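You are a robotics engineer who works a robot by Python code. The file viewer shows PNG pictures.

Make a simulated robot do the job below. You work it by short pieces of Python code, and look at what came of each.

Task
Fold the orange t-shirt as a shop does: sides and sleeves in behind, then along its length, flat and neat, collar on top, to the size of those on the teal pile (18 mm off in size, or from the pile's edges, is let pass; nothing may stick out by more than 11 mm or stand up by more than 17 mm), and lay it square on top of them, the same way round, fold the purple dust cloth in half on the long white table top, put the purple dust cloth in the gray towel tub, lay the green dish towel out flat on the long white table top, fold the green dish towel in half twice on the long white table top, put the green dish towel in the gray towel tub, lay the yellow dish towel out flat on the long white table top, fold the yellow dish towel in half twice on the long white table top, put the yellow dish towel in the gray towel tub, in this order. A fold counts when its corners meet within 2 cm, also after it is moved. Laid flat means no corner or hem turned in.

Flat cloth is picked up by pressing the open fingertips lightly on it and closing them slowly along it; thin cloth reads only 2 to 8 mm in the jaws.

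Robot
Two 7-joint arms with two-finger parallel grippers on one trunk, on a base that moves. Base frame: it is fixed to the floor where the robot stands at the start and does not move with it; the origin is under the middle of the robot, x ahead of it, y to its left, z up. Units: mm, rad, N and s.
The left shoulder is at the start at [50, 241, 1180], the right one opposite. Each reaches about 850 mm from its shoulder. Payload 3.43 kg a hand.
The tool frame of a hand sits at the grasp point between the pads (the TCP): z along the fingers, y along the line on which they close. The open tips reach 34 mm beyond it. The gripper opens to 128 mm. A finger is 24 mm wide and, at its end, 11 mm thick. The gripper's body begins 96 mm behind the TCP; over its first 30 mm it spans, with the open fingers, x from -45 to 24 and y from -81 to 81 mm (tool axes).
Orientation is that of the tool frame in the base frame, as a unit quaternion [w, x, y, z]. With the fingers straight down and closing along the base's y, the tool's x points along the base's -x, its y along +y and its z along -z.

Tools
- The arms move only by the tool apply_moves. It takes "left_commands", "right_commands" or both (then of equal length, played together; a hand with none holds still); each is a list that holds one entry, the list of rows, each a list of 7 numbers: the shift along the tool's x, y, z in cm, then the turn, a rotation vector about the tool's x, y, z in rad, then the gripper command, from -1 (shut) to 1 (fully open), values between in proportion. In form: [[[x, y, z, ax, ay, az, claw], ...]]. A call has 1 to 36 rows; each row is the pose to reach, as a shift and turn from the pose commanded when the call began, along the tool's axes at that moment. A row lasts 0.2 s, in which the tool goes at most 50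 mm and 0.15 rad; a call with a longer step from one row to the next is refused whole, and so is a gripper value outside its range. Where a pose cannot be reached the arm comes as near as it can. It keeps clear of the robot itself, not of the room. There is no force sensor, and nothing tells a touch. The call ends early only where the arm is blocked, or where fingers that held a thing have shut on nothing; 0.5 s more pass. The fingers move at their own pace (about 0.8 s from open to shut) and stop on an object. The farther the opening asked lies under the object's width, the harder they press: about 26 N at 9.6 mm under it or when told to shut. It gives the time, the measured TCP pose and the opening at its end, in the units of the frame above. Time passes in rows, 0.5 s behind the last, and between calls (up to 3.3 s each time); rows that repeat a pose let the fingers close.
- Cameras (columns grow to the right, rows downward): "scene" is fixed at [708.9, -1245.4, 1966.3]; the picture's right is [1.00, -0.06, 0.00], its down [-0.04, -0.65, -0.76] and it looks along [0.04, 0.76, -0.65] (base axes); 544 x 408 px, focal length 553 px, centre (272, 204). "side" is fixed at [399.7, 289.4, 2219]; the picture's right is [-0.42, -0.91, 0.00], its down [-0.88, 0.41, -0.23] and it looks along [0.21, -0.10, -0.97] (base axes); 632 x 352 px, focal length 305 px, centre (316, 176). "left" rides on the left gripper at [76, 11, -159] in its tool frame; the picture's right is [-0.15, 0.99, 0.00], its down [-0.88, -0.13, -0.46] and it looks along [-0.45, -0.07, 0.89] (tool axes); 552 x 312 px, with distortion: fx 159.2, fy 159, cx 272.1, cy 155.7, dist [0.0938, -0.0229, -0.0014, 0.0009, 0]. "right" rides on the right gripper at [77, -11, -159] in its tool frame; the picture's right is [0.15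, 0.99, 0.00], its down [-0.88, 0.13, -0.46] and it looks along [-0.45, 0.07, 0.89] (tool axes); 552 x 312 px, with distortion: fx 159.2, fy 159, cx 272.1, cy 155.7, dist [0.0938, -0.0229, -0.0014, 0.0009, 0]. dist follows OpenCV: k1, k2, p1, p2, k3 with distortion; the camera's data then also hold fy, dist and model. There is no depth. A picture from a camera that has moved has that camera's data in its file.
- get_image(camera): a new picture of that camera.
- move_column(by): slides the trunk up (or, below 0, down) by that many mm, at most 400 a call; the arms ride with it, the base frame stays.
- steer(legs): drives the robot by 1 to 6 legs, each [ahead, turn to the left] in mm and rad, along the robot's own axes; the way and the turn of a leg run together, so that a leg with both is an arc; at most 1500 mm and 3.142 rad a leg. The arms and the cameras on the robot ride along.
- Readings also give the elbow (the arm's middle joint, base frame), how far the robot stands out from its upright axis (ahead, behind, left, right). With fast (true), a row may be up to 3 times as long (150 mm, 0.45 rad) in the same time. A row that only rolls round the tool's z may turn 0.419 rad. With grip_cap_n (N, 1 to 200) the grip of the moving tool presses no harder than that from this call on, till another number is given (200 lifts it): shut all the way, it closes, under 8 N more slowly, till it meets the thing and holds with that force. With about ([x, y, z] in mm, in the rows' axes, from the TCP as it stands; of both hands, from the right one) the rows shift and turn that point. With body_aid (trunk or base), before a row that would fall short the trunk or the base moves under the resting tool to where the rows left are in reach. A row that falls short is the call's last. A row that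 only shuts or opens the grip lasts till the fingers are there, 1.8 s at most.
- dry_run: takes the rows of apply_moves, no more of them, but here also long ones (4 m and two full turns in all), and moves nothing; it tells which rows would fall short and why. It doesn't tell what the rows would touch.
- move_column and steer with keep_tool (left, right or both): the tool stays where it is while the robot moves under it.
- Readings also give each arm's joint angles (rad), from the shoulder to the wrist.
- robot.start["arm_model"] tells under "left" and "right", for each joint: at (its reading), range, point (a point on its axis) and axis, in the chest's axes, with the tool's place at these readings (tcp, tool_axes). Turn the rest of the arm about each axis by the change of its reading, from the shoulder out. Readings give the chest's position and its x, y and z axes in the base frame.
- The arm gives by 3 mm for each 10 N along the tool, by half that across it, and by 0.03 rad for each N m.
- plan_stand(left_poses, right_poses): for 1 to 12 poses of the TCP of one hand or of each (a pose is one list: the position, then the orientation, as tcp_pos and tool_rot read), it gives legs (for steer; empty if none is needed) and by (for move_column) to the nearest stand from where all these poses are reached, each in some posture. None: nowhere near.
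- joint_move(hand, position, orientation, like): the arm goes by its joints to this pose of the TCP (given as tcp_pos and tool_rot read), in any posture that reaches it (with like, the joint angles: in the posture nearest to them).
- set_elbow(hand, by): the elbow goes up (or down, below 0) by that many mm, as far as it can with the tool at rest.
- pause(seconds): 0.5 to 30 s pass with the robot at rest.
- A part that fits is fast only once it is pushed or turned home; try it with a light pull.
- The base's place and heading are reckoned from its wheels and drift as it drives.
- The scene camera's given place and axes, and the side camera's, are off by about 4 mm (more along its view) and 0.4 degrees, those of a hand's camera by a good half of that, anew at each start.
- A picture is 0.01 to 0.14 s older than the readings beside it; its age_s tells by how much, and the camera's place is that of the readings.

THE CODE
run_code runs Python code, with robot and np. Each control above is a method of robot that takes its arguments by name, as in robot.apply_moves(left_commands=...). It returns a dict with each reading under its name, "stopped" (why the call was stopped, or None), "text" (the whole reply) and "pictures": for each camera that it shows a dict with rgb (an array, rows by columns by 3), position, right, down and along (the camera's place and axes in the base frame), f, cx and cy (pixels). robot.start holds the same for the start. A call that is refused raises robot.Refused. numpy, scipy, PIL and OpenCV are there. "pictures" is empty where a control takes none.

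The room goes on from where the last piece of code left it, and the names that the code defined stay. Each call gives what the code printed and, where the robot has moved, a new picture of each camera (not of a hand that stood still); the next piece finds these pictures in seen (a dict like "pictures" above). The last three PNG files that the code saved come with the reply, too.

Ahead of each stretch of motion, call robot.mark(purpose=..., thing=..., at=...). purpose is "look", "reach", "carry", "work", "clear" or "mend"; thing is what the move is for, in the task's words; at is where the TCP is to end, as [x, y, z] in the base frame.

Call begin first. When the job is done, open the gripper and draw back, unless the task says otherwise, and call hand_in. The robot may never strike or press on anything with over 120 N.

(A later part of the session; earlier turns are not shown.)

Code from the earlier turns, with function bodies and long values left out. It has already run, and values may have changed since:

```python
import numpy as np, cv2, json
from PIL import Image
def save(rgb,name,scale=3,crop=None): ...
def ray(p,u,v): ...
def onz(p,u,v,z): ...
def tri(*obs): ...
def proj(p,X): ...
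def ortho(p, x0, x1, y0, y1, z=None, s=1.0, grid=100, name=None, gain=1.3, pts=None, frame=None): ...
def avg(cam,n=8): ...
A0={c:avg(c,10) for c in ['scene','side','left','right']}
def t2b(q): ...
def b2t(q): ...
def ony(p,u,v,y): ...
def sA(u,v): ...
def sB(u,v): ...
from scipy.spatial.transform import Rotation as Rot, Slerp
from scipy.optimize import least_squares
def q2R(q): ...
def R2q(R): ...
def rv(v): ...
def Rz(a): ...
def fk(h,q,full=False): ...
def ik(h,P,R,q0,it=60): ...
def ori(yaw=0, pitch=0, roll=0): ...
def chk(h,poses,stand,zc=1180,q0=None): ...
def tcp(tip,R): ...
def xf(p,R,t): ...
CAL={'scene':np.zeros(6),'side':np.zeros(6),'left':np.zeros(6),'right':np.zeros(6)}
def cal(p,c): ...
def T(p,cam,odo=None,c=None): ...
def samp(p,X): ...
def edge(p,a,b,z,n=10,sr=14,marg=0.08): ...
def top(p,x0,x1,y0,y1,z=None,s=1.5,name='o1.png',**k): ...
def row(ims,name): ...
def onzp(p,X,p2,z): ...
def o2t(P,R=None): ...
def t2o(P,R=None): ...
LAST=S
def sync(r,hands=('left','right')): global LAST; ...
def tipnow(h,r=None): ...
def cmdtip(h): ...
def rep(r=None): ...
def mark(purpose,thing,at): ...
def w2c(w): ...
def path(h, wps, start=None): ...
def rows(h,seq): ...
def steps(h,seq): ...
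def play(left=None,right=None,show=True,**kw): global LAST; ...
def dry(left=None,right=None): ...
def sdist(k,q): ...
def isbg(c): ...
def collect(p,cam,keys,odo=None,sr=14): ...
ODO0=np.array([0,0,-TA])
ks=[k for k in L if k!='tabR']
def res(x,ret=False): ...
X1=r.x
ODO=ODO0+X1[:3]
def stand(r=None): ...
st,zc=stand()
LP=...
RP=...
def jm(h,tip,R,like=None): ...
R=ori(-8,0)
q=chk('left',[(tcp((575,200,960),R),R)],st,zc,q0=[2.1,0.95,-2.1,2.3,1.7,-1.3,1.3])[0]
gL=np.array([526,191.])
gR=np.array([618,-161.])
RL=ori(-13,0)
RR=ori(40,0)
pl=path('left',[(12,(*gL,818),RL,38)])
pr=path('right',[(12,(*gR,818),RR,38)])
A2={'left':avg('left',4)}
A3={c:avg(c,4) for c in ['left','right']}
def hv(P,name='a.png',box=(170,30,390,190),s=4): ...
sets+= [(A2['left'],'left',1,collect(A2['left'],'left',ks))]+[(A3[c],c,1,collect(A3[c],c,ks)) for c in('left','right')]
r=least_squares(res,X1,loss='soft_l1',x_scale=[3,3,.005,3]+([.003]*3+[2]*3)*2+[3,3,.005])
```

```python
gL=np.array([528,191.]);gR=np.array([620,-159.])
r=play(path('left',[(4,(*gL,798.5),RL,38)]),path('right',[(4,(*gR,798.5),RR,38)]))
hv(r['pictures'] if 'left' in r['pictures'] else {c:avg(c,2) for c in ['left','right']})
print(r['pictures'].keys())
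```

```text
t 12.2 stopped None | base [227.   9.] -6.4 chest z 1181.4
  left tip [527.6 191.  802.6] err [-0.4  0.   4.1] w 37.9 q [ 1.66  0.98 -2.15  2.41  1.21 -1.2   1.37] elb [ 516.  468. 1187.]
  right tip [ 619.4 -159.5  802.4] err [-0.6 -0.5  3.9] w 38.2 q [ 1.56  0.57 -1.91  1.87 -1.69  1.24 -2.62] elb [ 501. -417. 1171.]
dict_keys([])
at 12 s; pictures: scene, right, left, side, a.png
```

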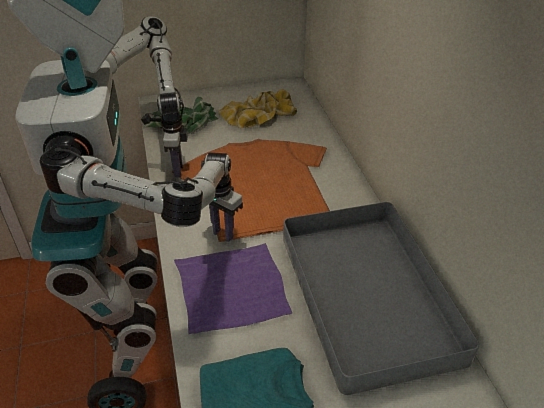

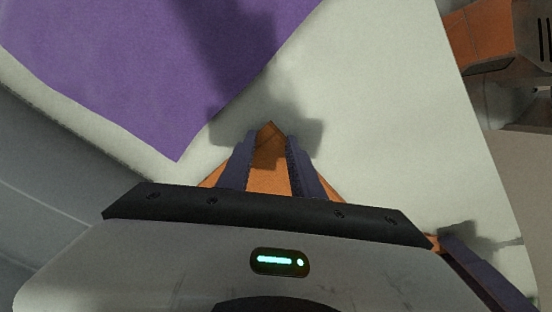

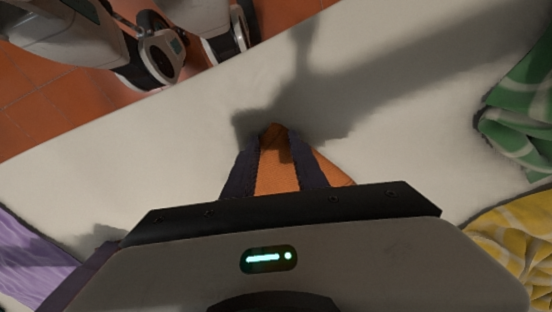

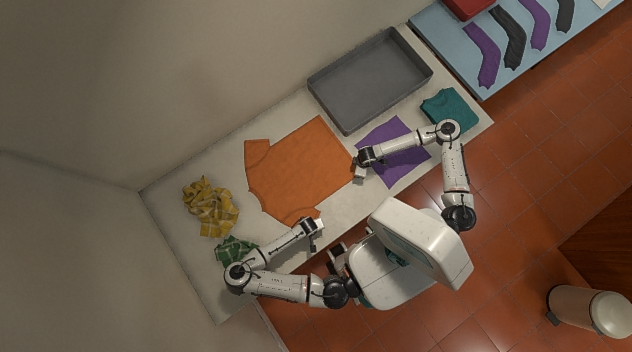

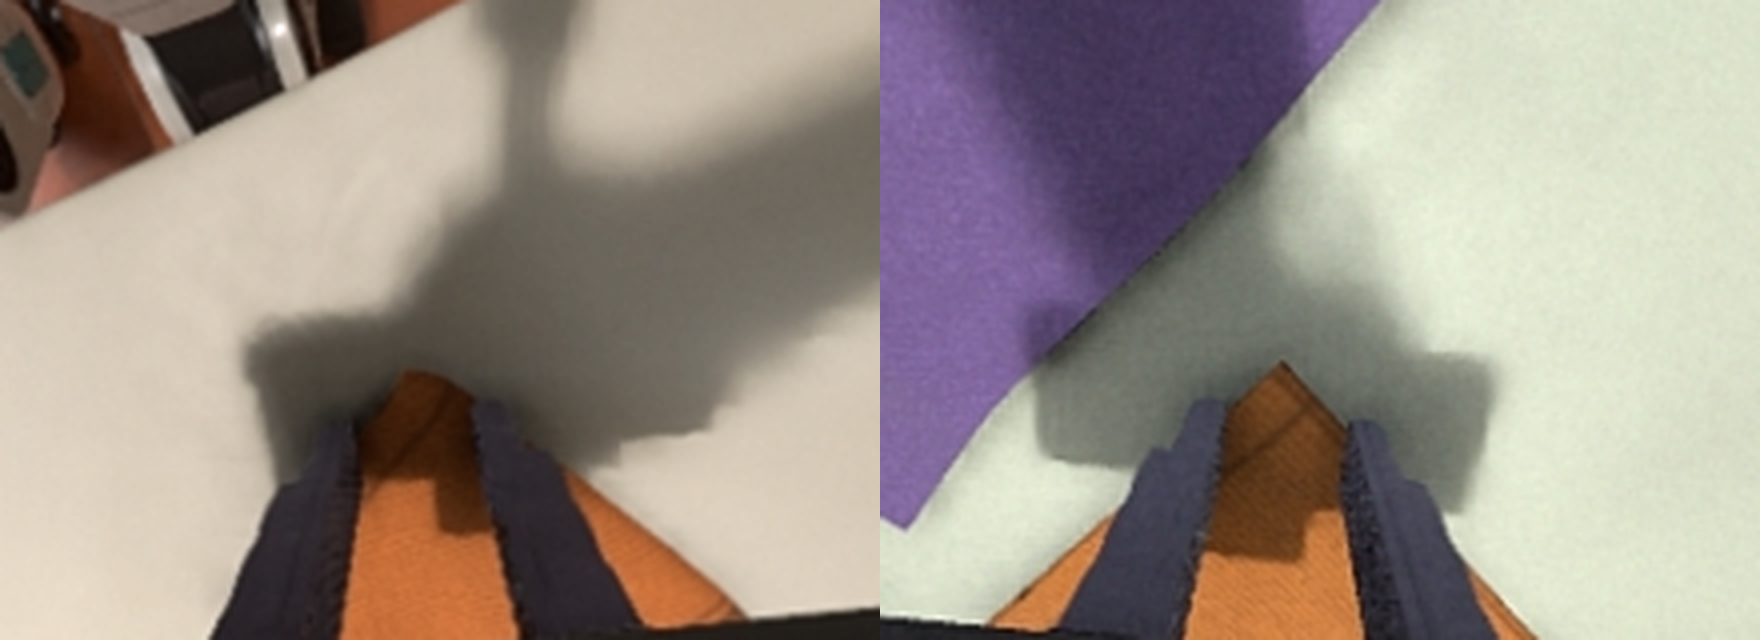

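```python
mark('work','orange t-shirt near side',(*gL,836))
r=play(path('left',[(1,(*gL,800),RL,34),(7,None,None,0),(2,None,None,0)]),path('right',[(1,(*gR,800),RR,34),(7,None,None,0),(2,None,None,0)]))
def look(n=2): return {c:avg(c,n) for c in ['left','right']}
hv(look())
```

```text
t 16.9 stopped None | base [227.   9.] -6.4 chest z 1180.9
  left tip [529.  189.8 802.6] err [ 1.  -1.2  2.6] w 3.4 q [ 1.66  0.98 -2.15  2.42  1.2  -1.21  1.37] elb [ 517.  468. 1186.]
  right tip [ 620.6 -159.7  802.6] err [ 0.6 -0.7  2.6] w 2.1 q [ 1.56  0.56 -1.91  1.87 -1.69  1.24 -2.62] elb [ 501. -417. 1171.]
at 17 s; pictures: scene, right, left, side, a.png
```

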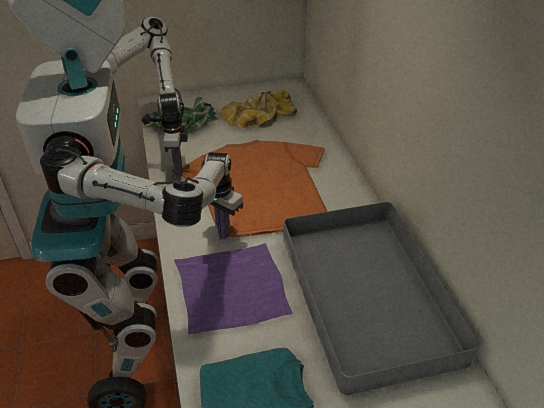

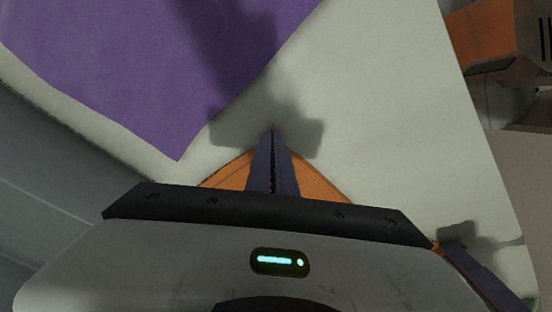

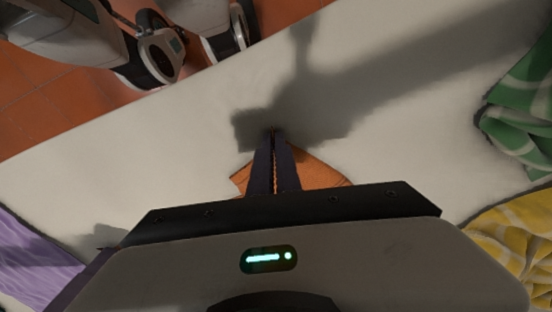

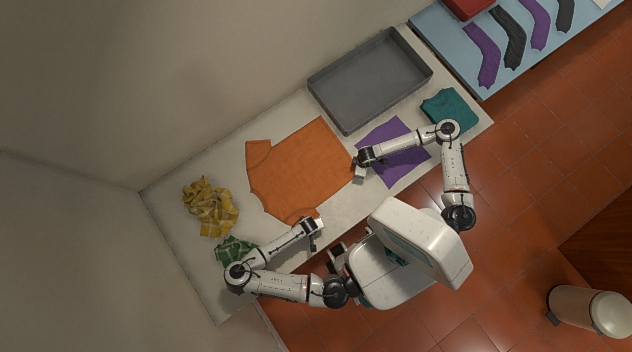

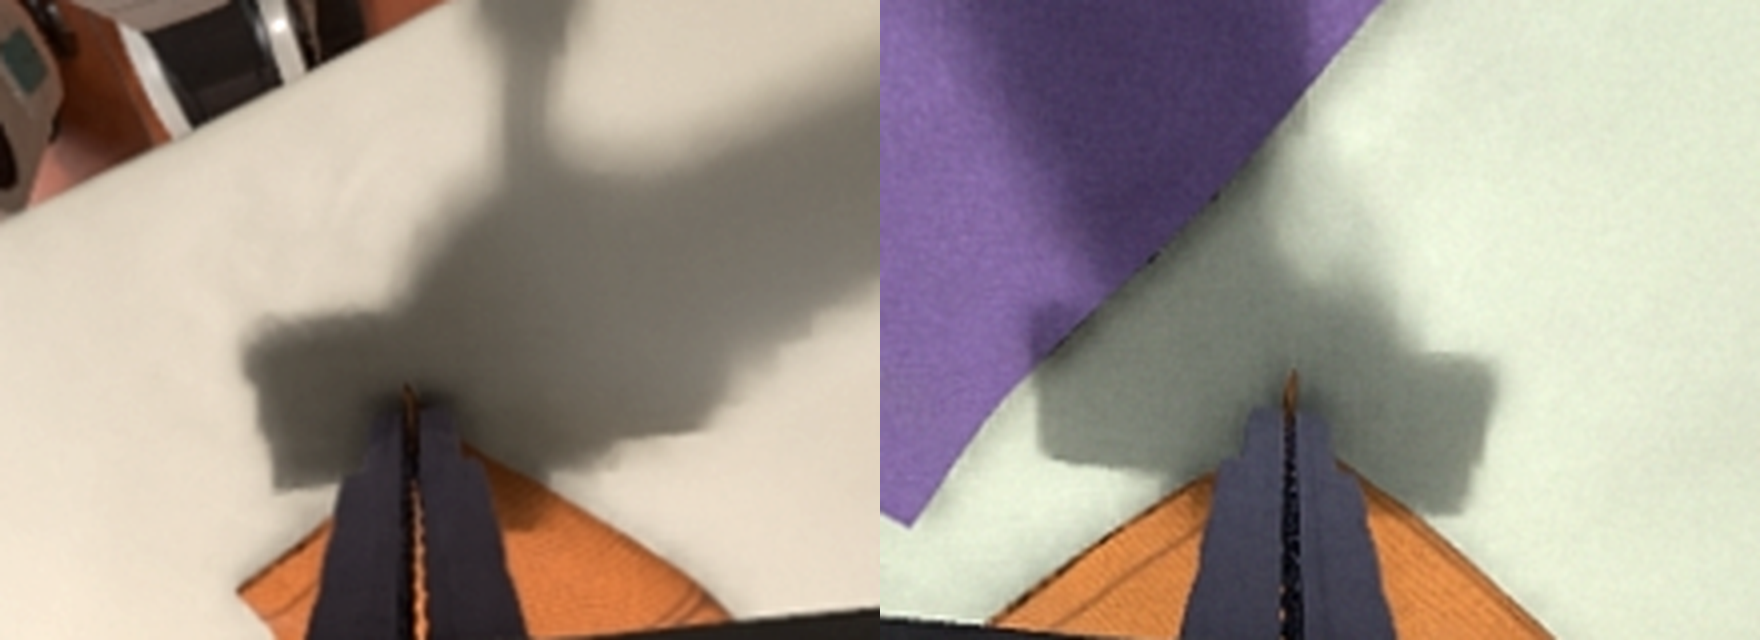

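```python
def fixed(n=4): return {c:T(avg(c,n),c) for c in ['side','scene']}
def two(F,x0,x1,y0,y1,z=803,s=1.4,grid=50,name='o1.png',**k): row([top(F[c],x0,x1,y0,y1,z=z,s=s,name='ret',grid=grid,**k) for c in F],name)
F=fixed();two(F,450,1100,-230,370)
F0={c:T(A0[c],c) for c in F}
for G in (F0,F):
  for c in F:
    print(c,'far',edge(G[c],(960,-178),(960,110),803,n=6,sr=20)[:,0].round(),'hem',edge(G[c],(650,-178),(950,-178),803,n=6,sr=20)[:,1].round())
```

```text
side far [969. 969. 969. 970. 969. 969.] hem [-180. -180. -180. -179. -180. -179.]
scene far [969. 968. 969. 969. 969.] hem [-178. -179. -185. -170. -185. -188.]
side far [961. 962. 961. 963. 962. 962.] hem [-183. -178. -181. -182. -182. -183.]
scene far [961. 961. 963. 963. 963.] hem [-171. -176. -177. -170. -186. -191.]
at 17 s; pictures: o1.png
```

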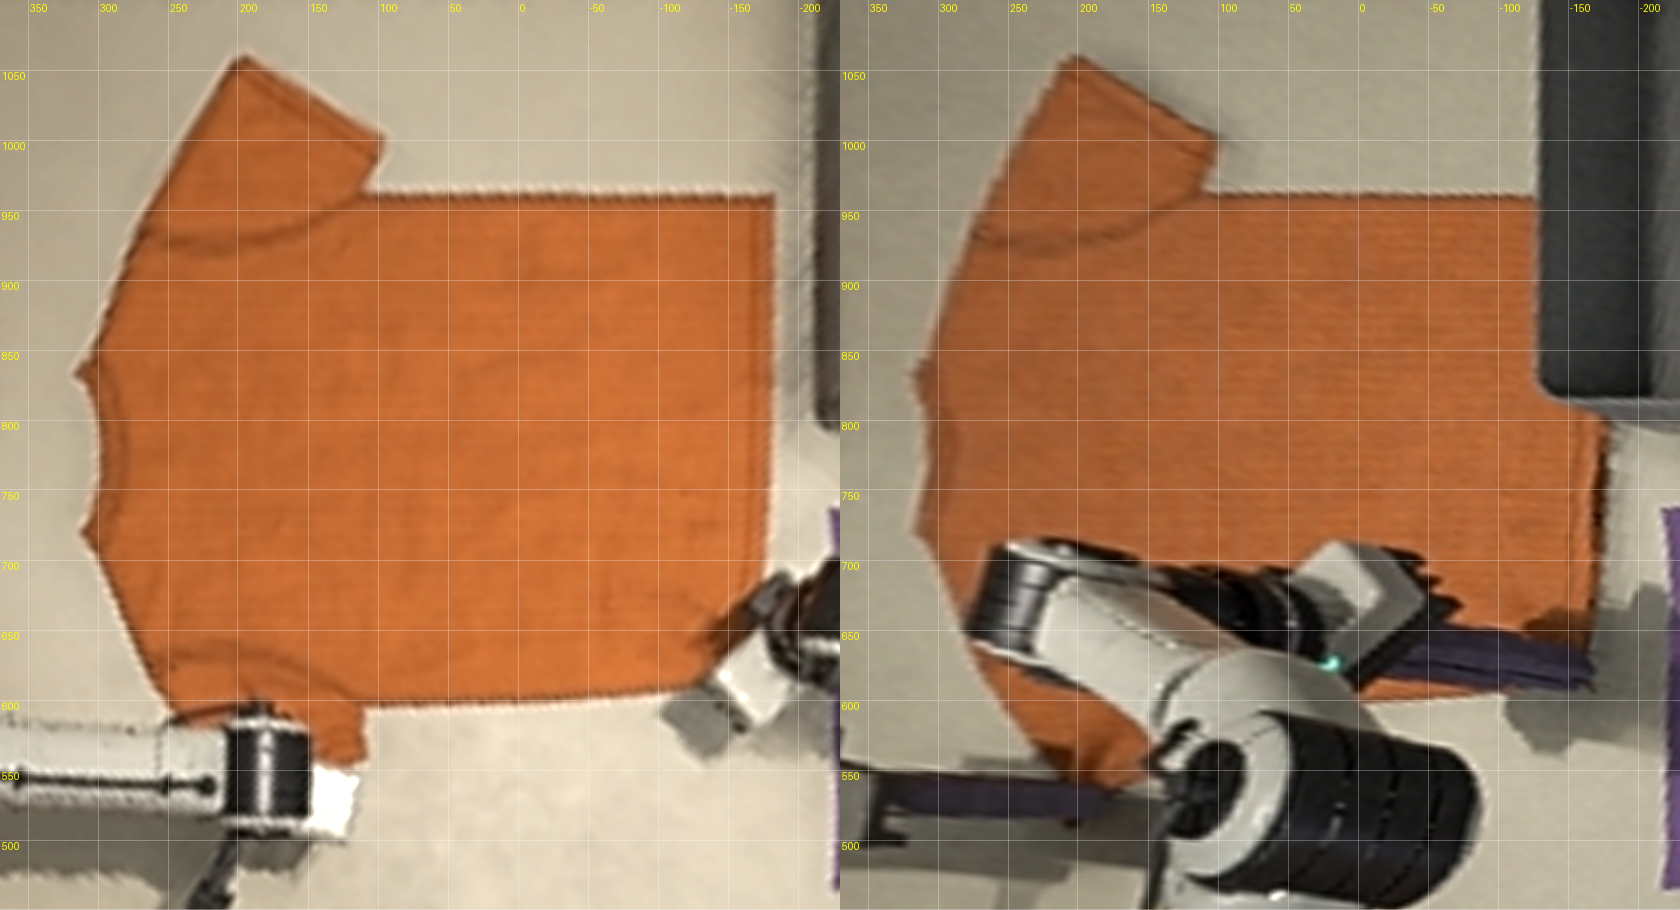

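```python
def arc(p0,p1,H,R0,R1,n,w=0,Rm=None):
    p0=np.array(p0,float);p1=np.array(p1,float);out=[]
    sl=Slerp([0,1],Rot.from_matrix([R0,R1])) if Rm is None else Slerp([0,.5,1],Rot.from_matrix([R0,Rm,R1]))
    for i in range(1,n+1):
        s=i/n;s=0.5*s+0.5*(3*s*s-2*s**3);f=(1-np.cos(np.pi*s))/2;f=0.6*f+0.4*s
        p=p0+(p1-p0)*f;p[2]+=H*np.sin(np.pi*s)
        out.append((p,sl(f).as_matrix(),w))
    return out
pl=arc((*gL,803),(812,191,818),118,RL,ori(13,-10),20)
pr=arc((*gR,803),(724,-159,816),48,RR,ori(-35,-20),20)
dry(pl,pr)
mark('work','orange t-shirt near side',(812,191,850))
r=play(pl,pr)
F=fixed();two(F,450,1100,-230,370);hv(look(),box=(120,10,440,190),s=3)
```

```text
left steps (np.float64(24.5), 0.04) right steps (np.float64(10.0), 0.112) every row is in reach
t 21.4 stopped None | base [227.   9.] -6.4 chest z 1178.8
  left tip [812.6 191.  819.8] err [0.6 0.  1.8] w 3.4 q [ 1.55  0.48 -1.91  0.94  1.89 -1.4   0.75] elb [ 600.  335. 1167.]
  right tip [ 723.6 -159.   816.1] err [-0.4  0.   0.1] w 1.8 q [ 1.48  0.3  -1.8   0.94 -1.18  1.46 -2.05] elb [ 539. -342. 1146.]
at 22 s; pictures: scene, right, left, side, o1.png, a.png
```

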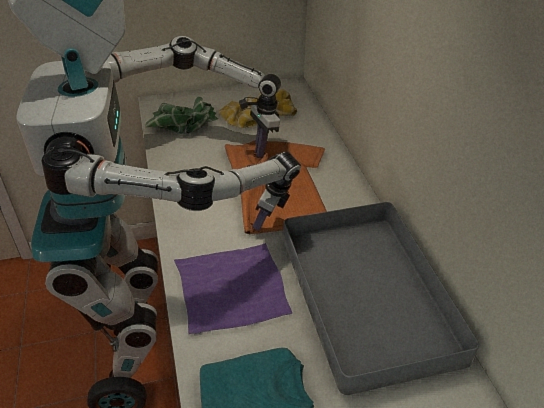

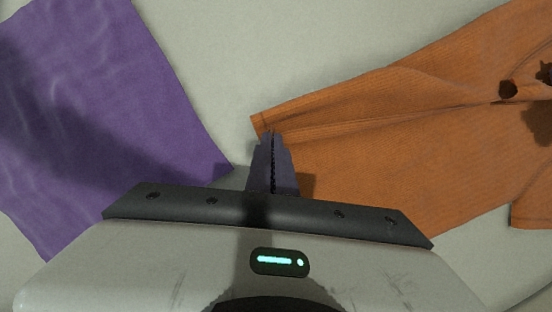

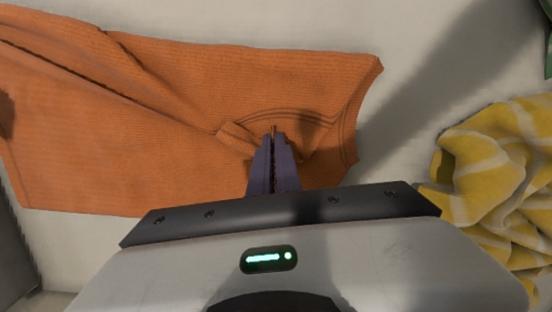

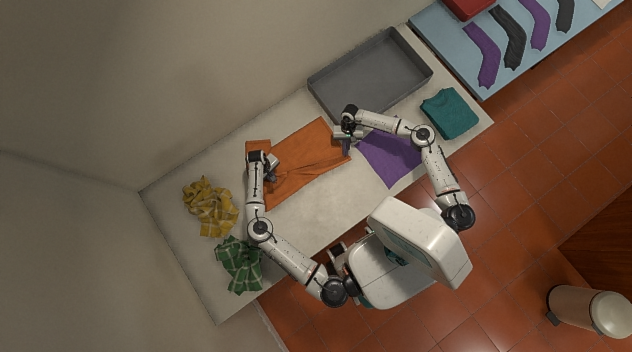

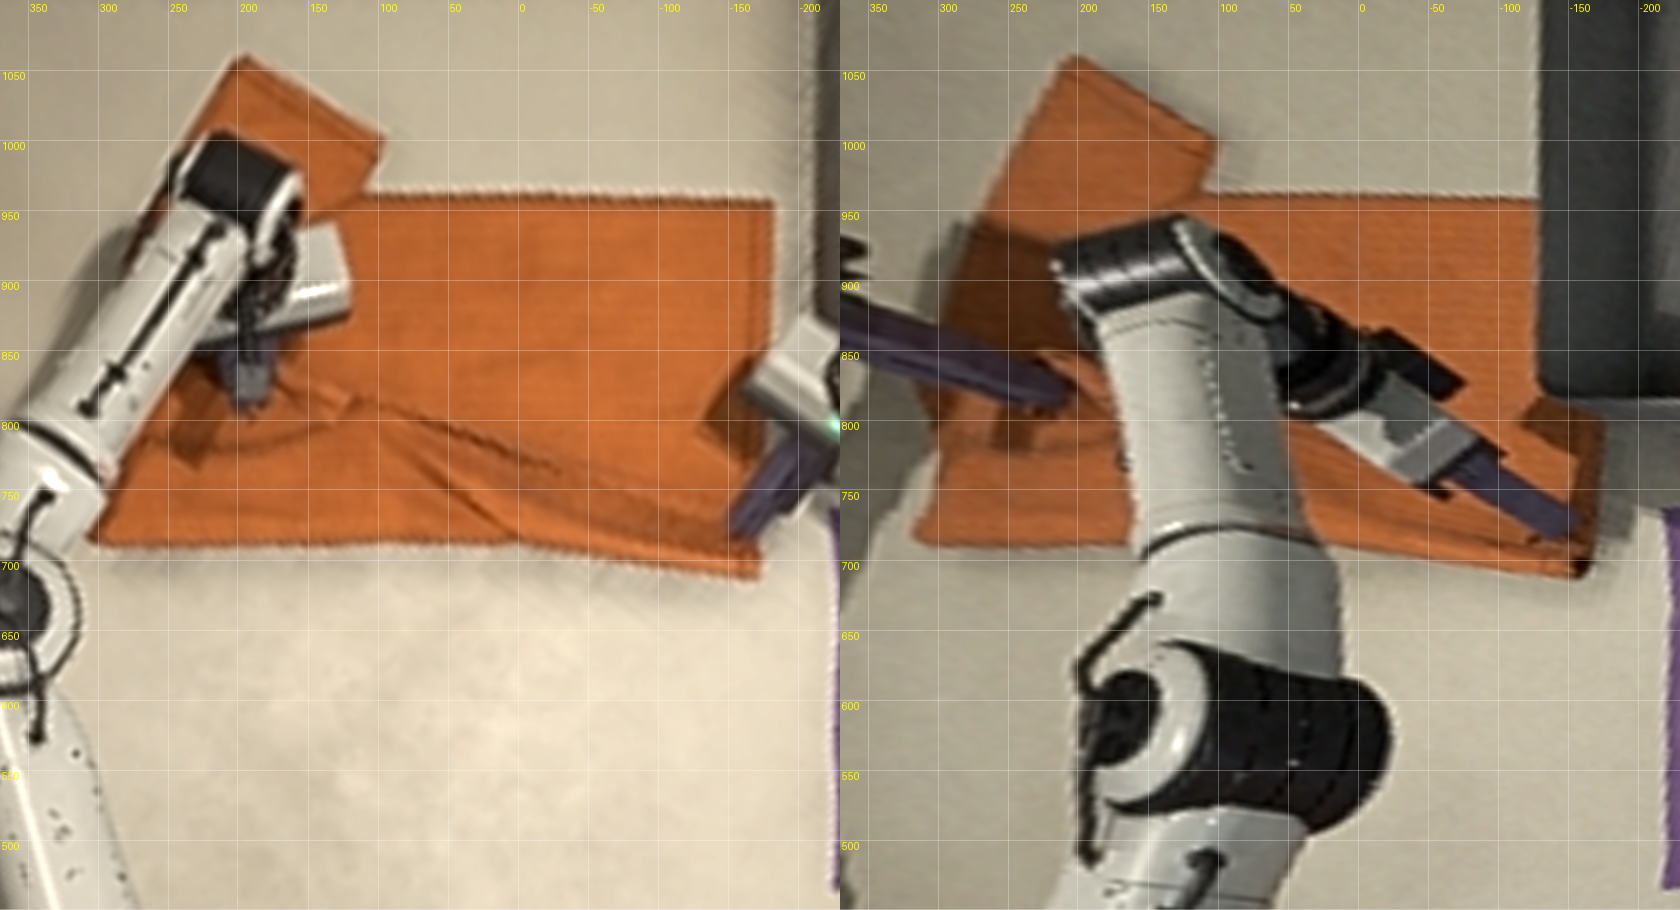

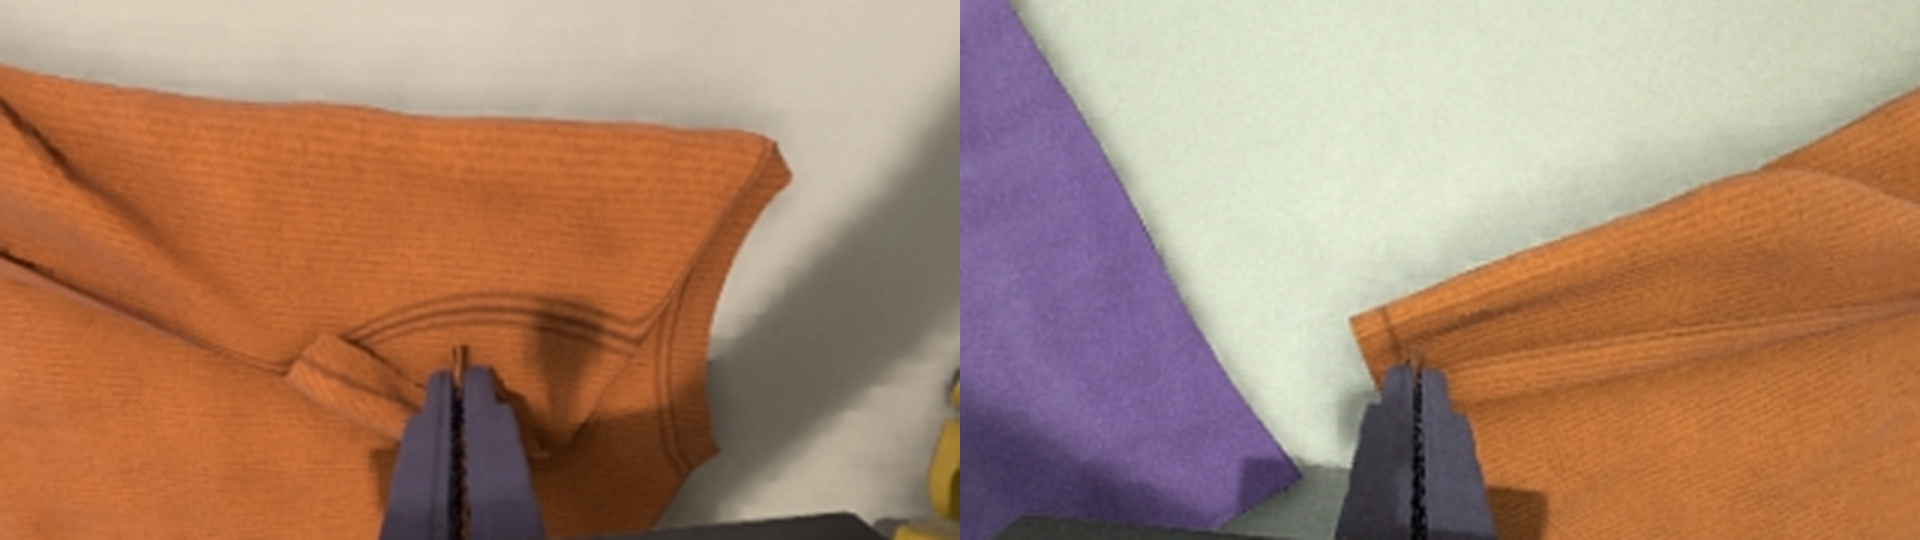

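```python
mark('mend','orange t-shirt near side',(775,191,870))
pl=path('left',[(5,(740,191,895),ori(8,-15),0),(5,(668,191,922),ori(3,-15),0),(5,(725,191,895),ori(8,-22),0),(5,(775,191,838),ori(13,-24),0)])
pr=path('right',[(5,(705,-159,842),ori(-20,-20),0),(5,(678,-159,850),ori(-5,-20),0),(5,(700,-159,843),ori(-15,-24),0),(5,(726,-159,826),ori(-30,-26),0)])
dry(pl,pr)
r=play(pl,pr)
F=fixed();two(F,600,1100,-230,370);hv(look(),box=(120,10,440,190),s=3)
```

```text
left steps (np.float64(26.9), 0.034) right steps (np.float64(8.3), 0.069) every row is in reach
t 26.2 stopped None | base [227.   9.] -6.4 chest z 1180.5
  left tip [774.9 190.9 838.4] err [-0.1 -0.1  0.4] w 3.3 q [ 1.51  0.4  -1.87  0.72  2.02 -1.65  0.61] elb [ 606.  313. 1157.]
  right tip [ 726.  -158.9  825.9] err [-0.   0.1 -0.1] w 1.8 q [ 1.45  0.17 -1.78  0.66 -1.11  1.62 -2.28] elb [ 548. -305. 1138.]
at 26 s; pictures: scene, right, left, side, o1.png, a.png
```

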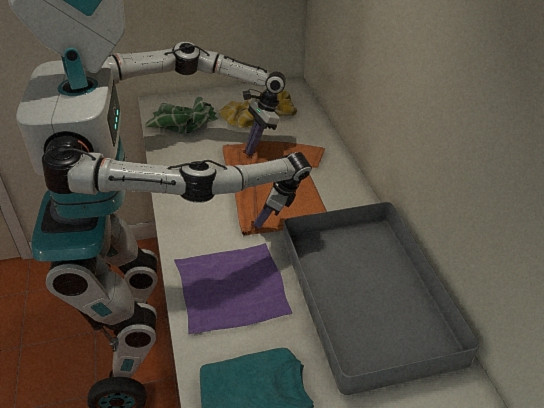

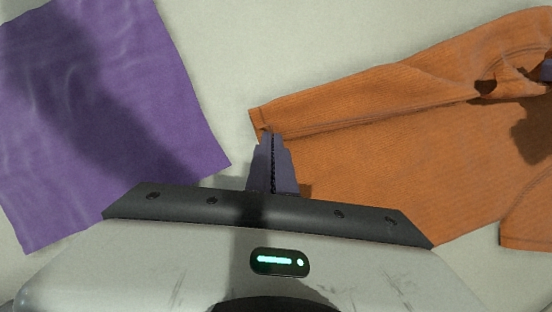

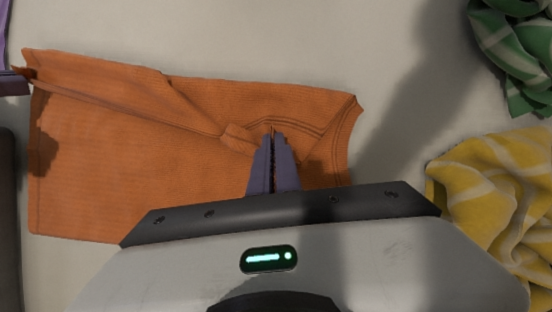

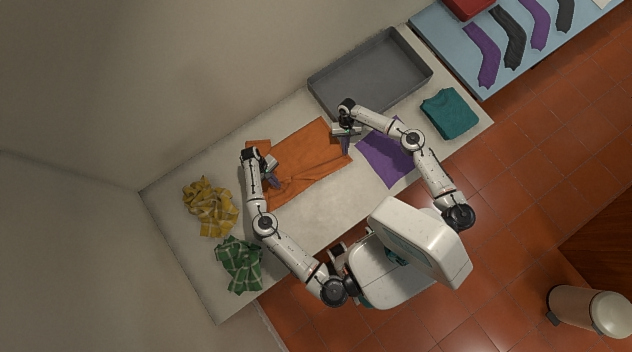

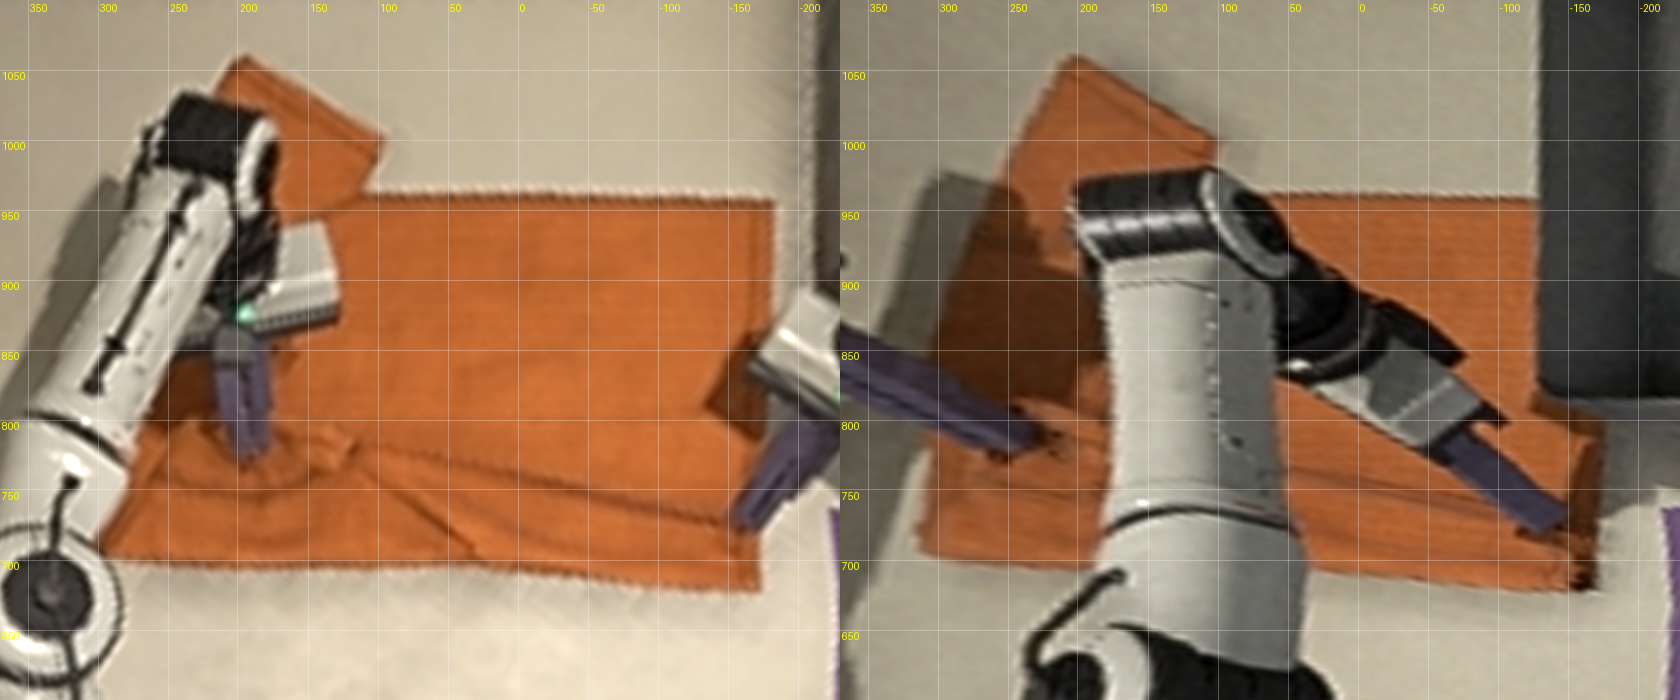

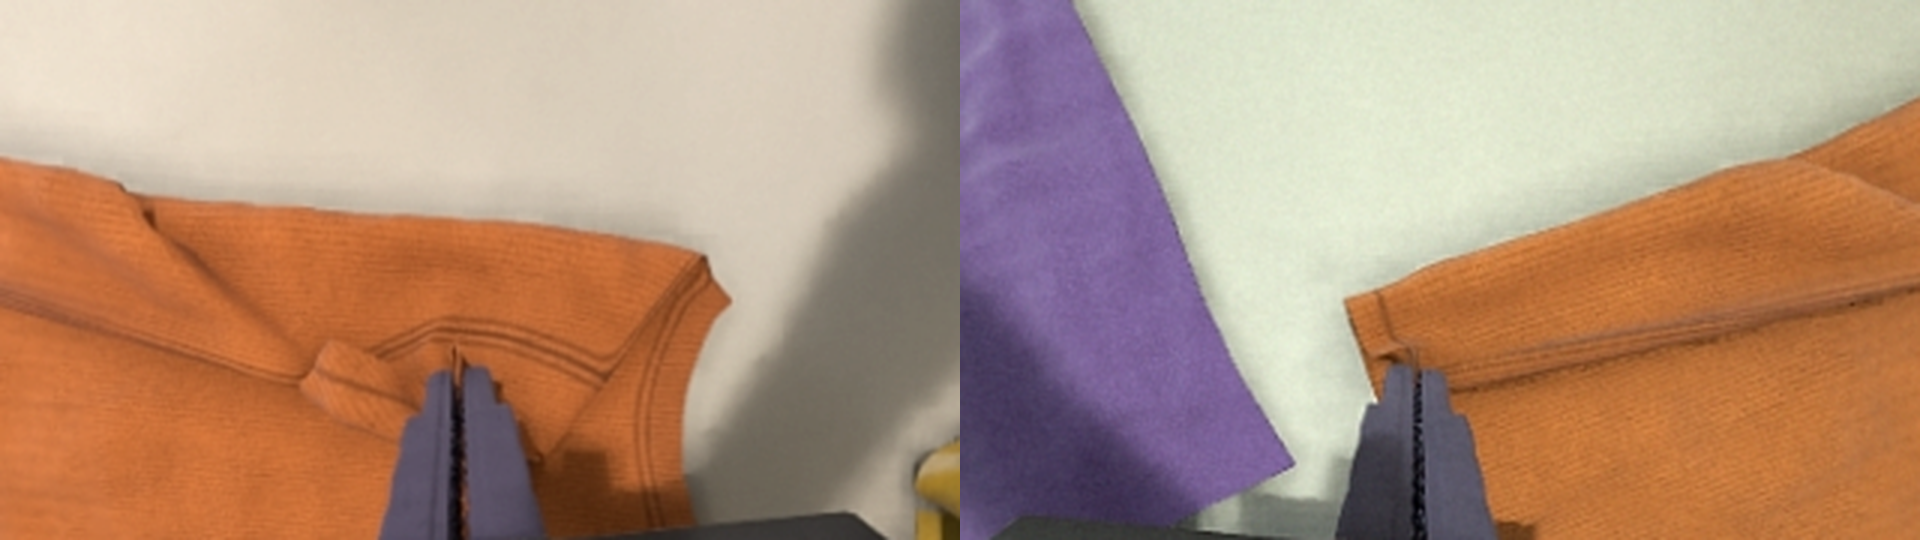

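```python
mark('mend','orange t-shirt near side',(748,196,868))
pl=path('left',[(5,(715,193,895),ori(8,-25),0),(5,(618,196,905),ori(0,-25),0),(5,(690,197,890),ori(6,-28),0),(5,(748,197,838),ori(10,-30),0)])
pr=path('right',[(5,(705,-160,842),ori(-20,-26),0),(5,(668,-161,850),ori(-5,-26),0),(5,(700,-161,843),ori(-15,-26),0),(5,(730,-161,826),ori(-25,-26),0)])
dry(pl,pr)
r=play(pl,pr)
F=fixed();two(F,600,1100,-230,370);hv(look(),box=(120,10,440,190),s=3)
```

```text
left steps (np.float64(25.4), 0.03) right steps (np.float64(9.7), 0.057) every row is in reach
t 30.9 stopped None | base [227.   9.] -6.4 chest z 1180.8
  left tip [748.  196.6 839. ] err [ 0.  -0.4  1. ] w 3.3 q [ 1.5   0.4  -1.91  0.71  2.08 -1.73  0.55] elb [ 604.  312. 1153.]
  right tip [ 729.7 -161.2  825.7] err [-0.3 -0.2 -0.3] w 1.6 q [ 1.43  0.1  -1.78  0.53 -1.15  1.68 -2.41] elb [ 552. -283. 1134.]
at 31 s; pictures: scene, right, left, side, o1.png, a.png
```

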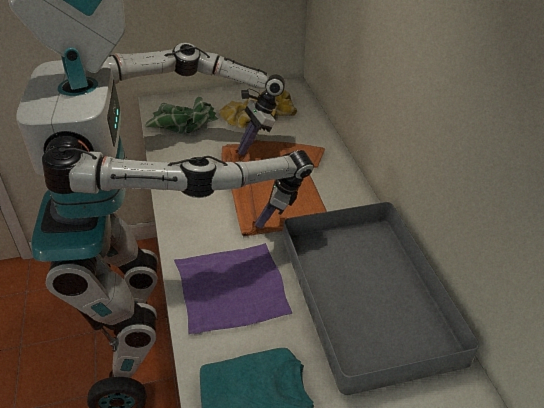

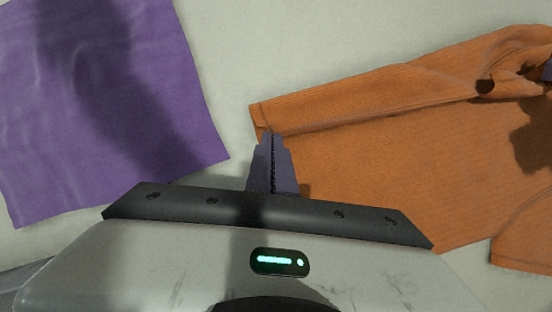

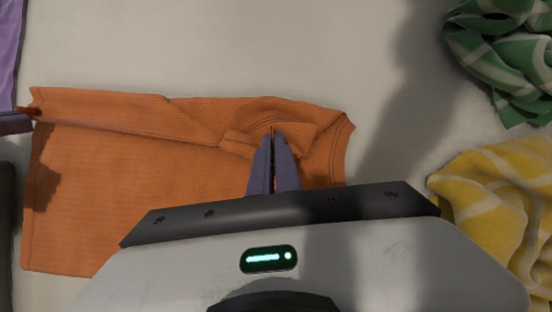

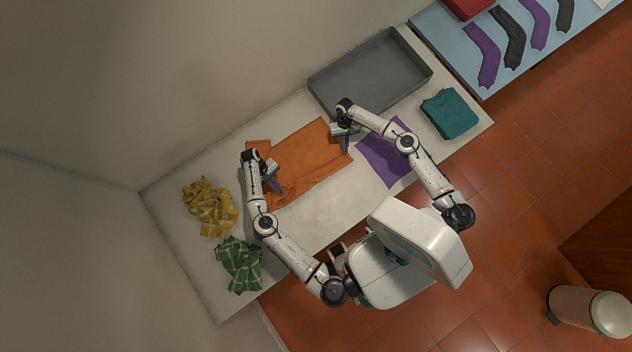

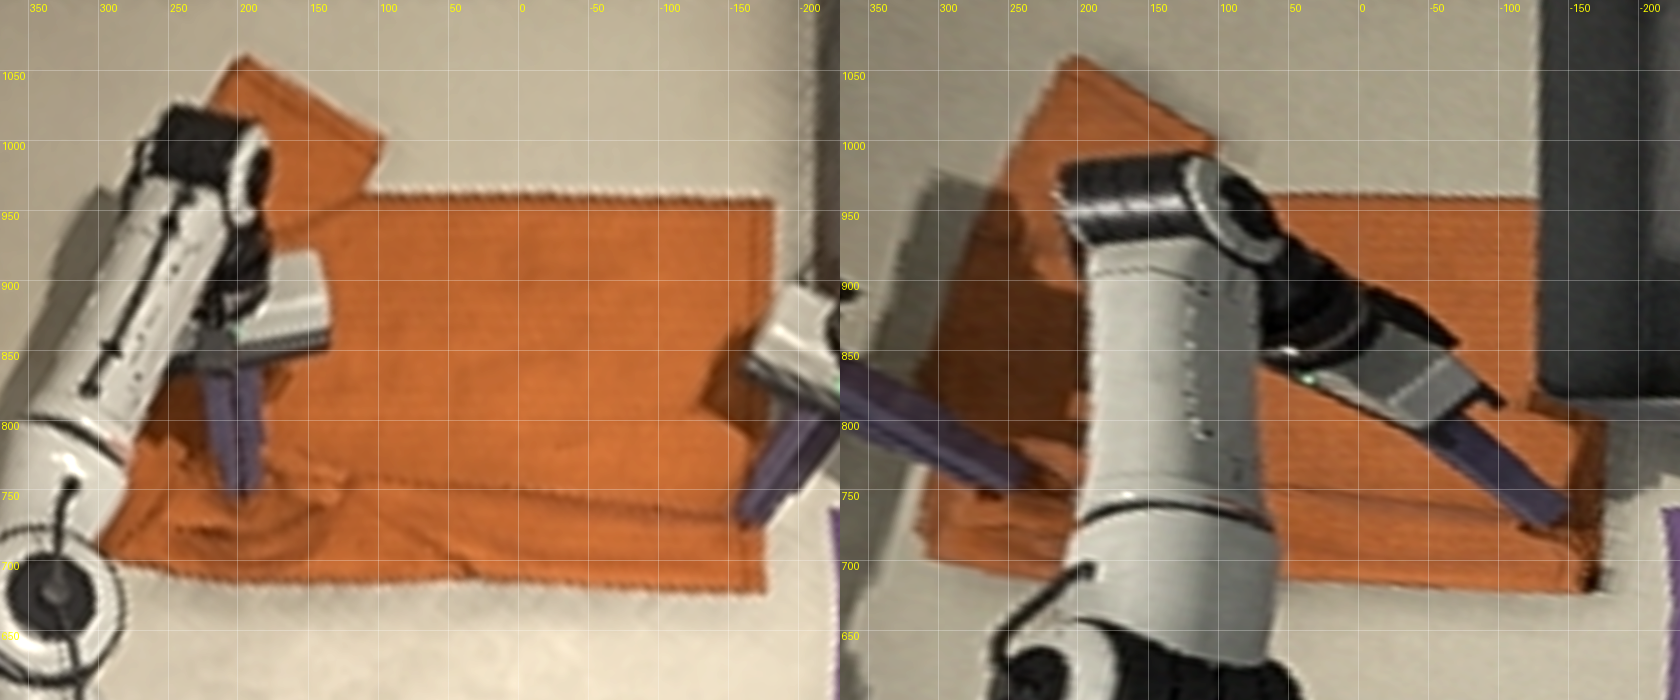

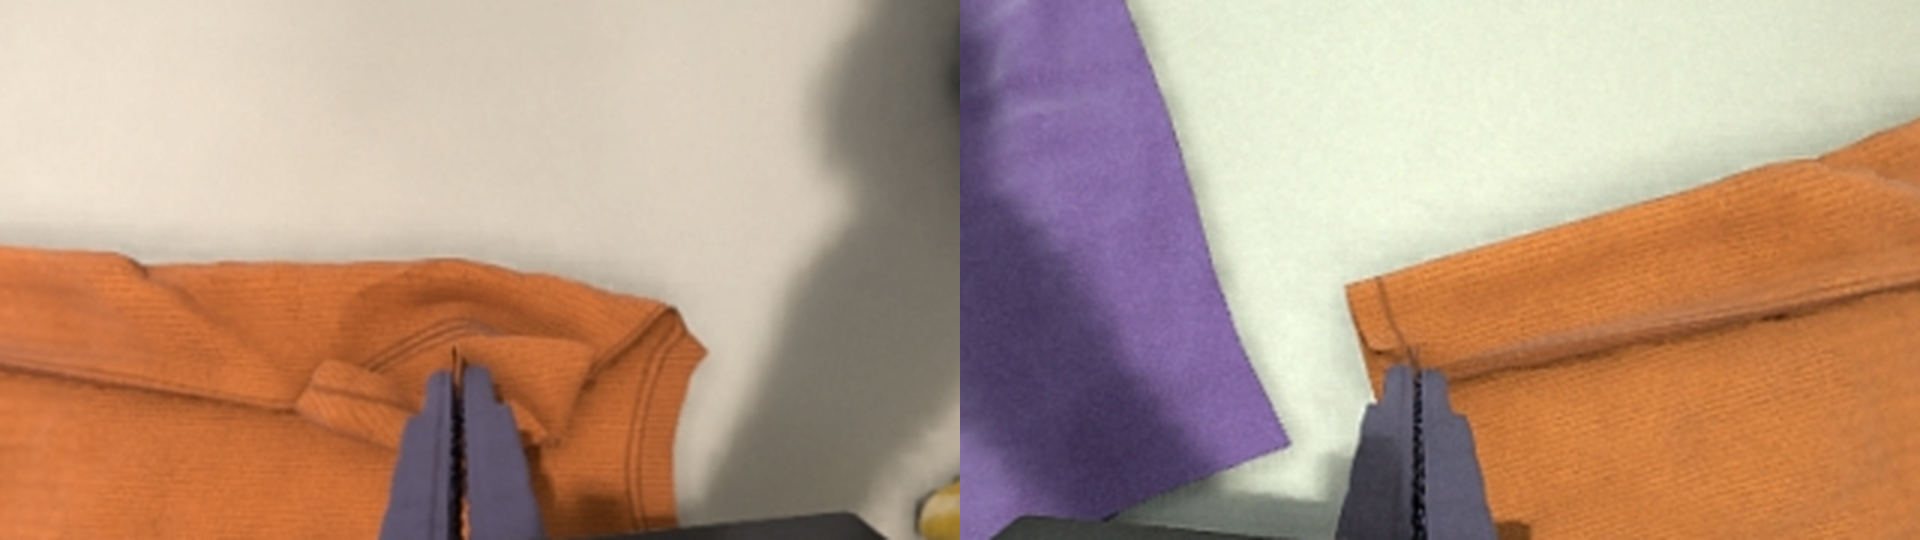

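```python
mark('clear','orange t-shirt',(830,196,930))
pl=path('left',[(3,(754,197,838),None,12),(3,(772,197,840),ori(8,-24),30),(7,(850,197,905),ori(0,10),40)])
pr=path('right',[(3,(732,-161,826),None,12),(3,(745,-163,828),ori(-22,-20),30),(7,(800,-163,900),ori(-10,12),40)])
dry(pl,pr)
r=play(pl,pr)
F=fixed();two(F,600,1100,-230,370);H=look();hv(H,box=(120,0,440,180),s=3)
```

```text
left steps (np.float64(17.7), 0.118) right steps (np.float64(16.7), 0.114) every row is in reach
t 34.4 stopped None | base [227.   9.] -6.4 chest z 1180.2
  left tip [849.9 195.9 906.9] err [-0.1 -1.1  1.9] w 40.0 q [ 1.8   0.65 -1.97  1.36  1.68 -1.23  0.8 ] elb [ 575.  384. 1231.]
  right tip [ 800.3 -164.1  900. ] err [ 0.3 -1.1  0. ] w 38.4 q [ 1.74  0.34 -1.9   1.33 -1.53  1.24 -2.09] elb [ 531. -357. 1225.]
at 34 s; pictures: scene, right, left, side, o1.png, a.png
```

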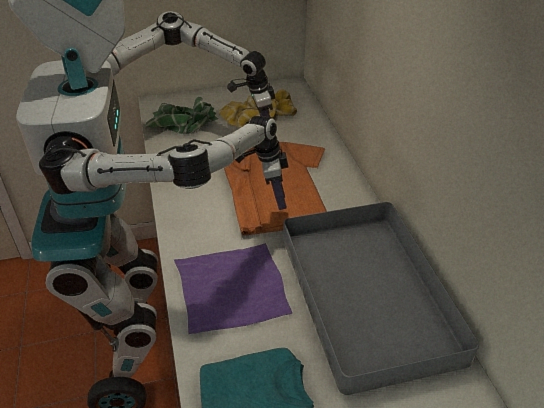

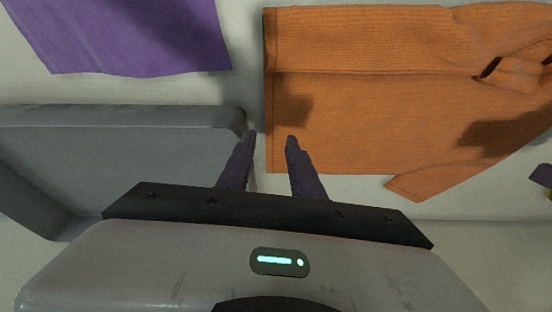

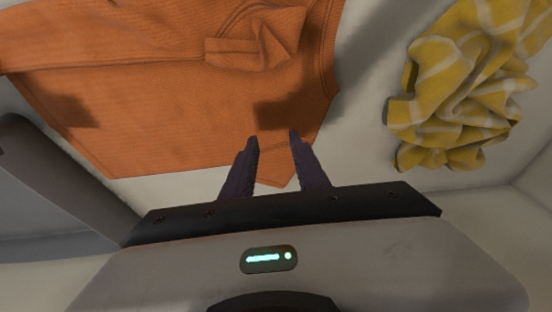

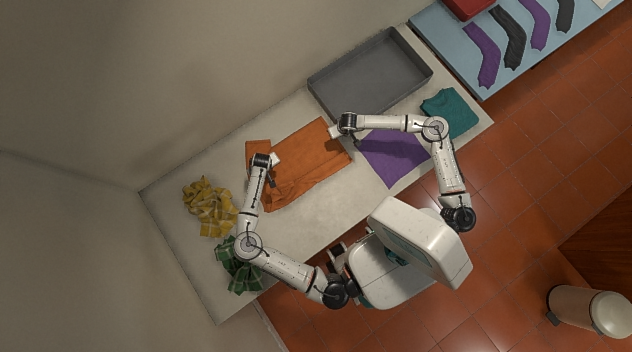

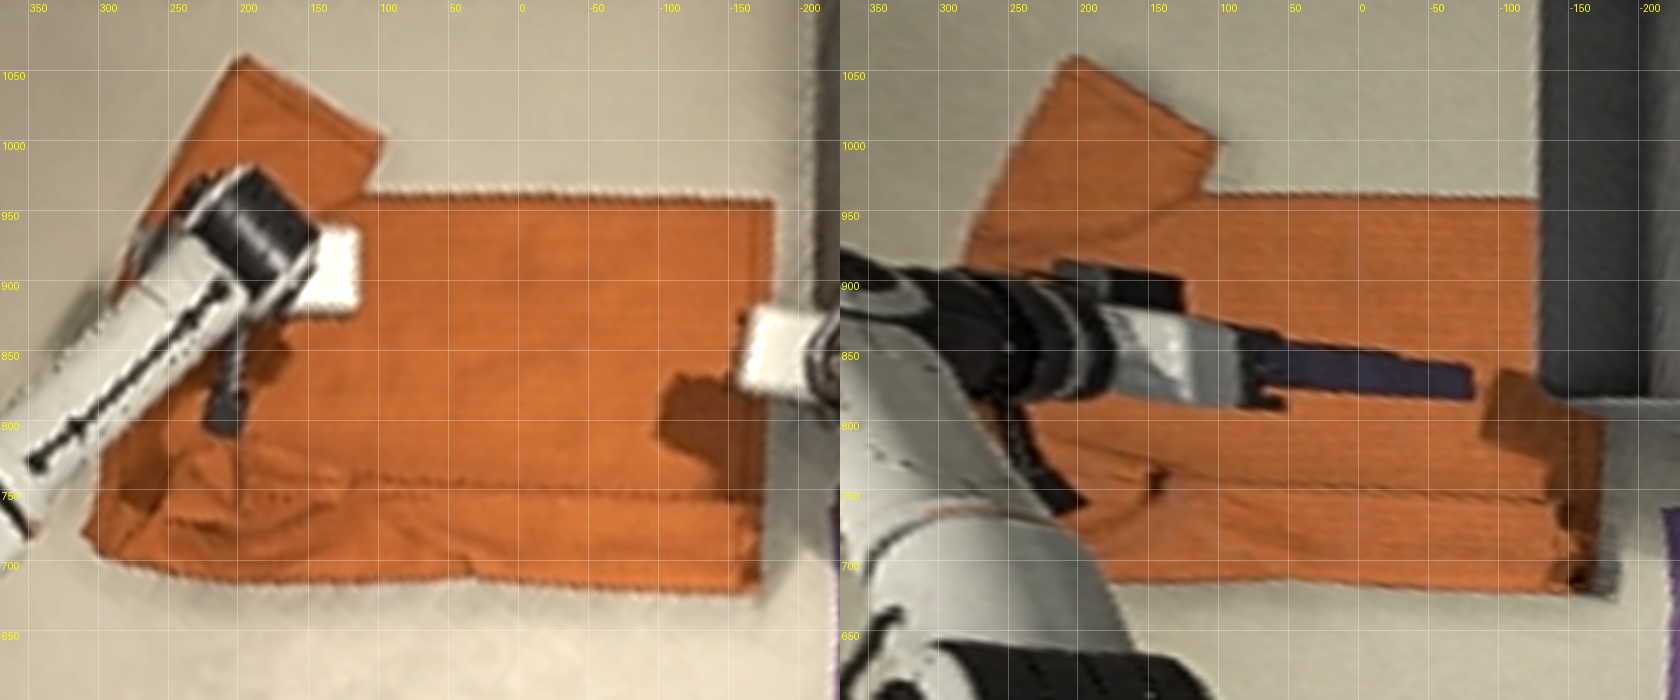

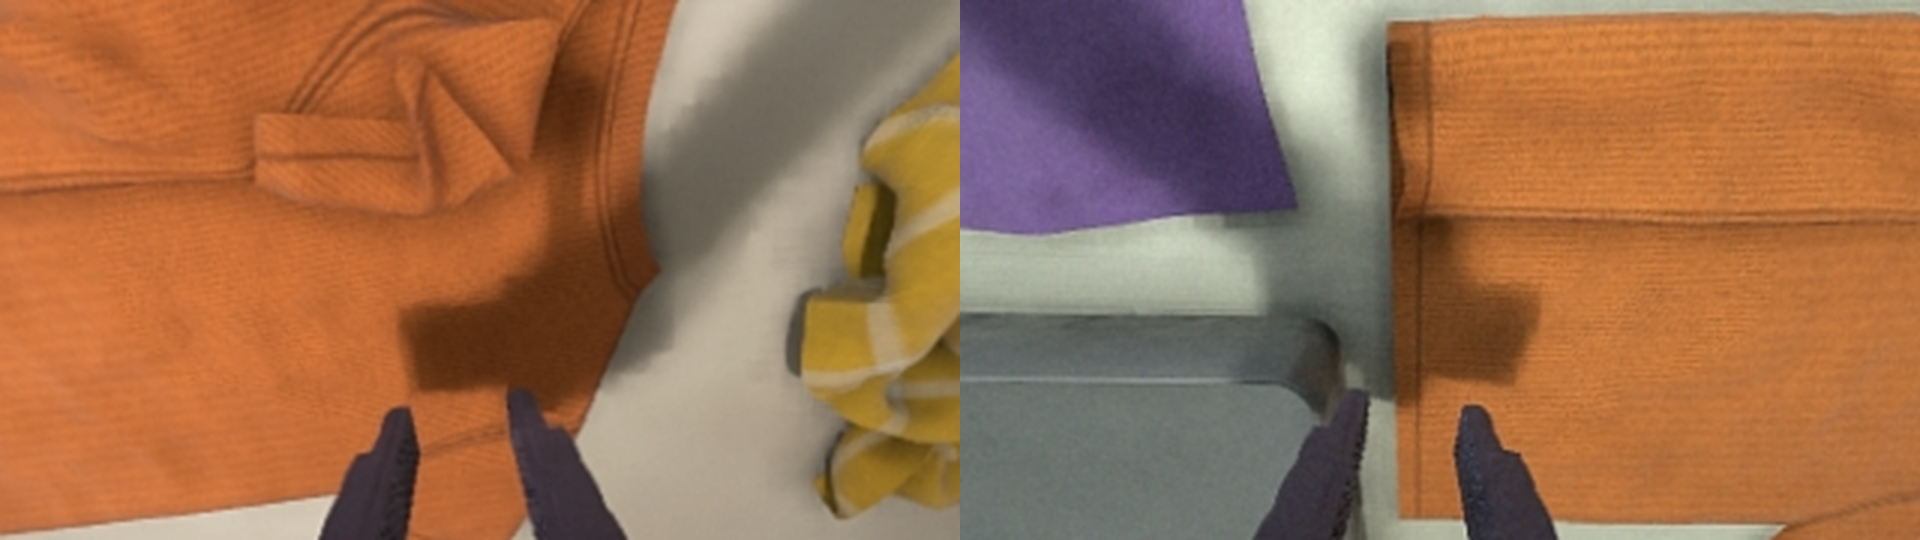

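```python
H=look(6);F=fixed(8)
HT={c:T(H[c],c) for c in H}
row([top(p,660,840,80,330,z=815,s=3.2,name='ret',grid=50) for p in (HT['left'],HT['right'])],'o1.png')
row([top(p,660,840,80,330,z=815,s=3.2,name='ret',grid=50) for p in (F['side'],F['scene'])],'o2.png')
save(np.clip(H['right']['rgb']*1.3,0,255).astype(np.uint8),'a.png',8,(420,0,552,110))
```

```text
at 34 s; pictures: o1.png, o2.png, a.png
```

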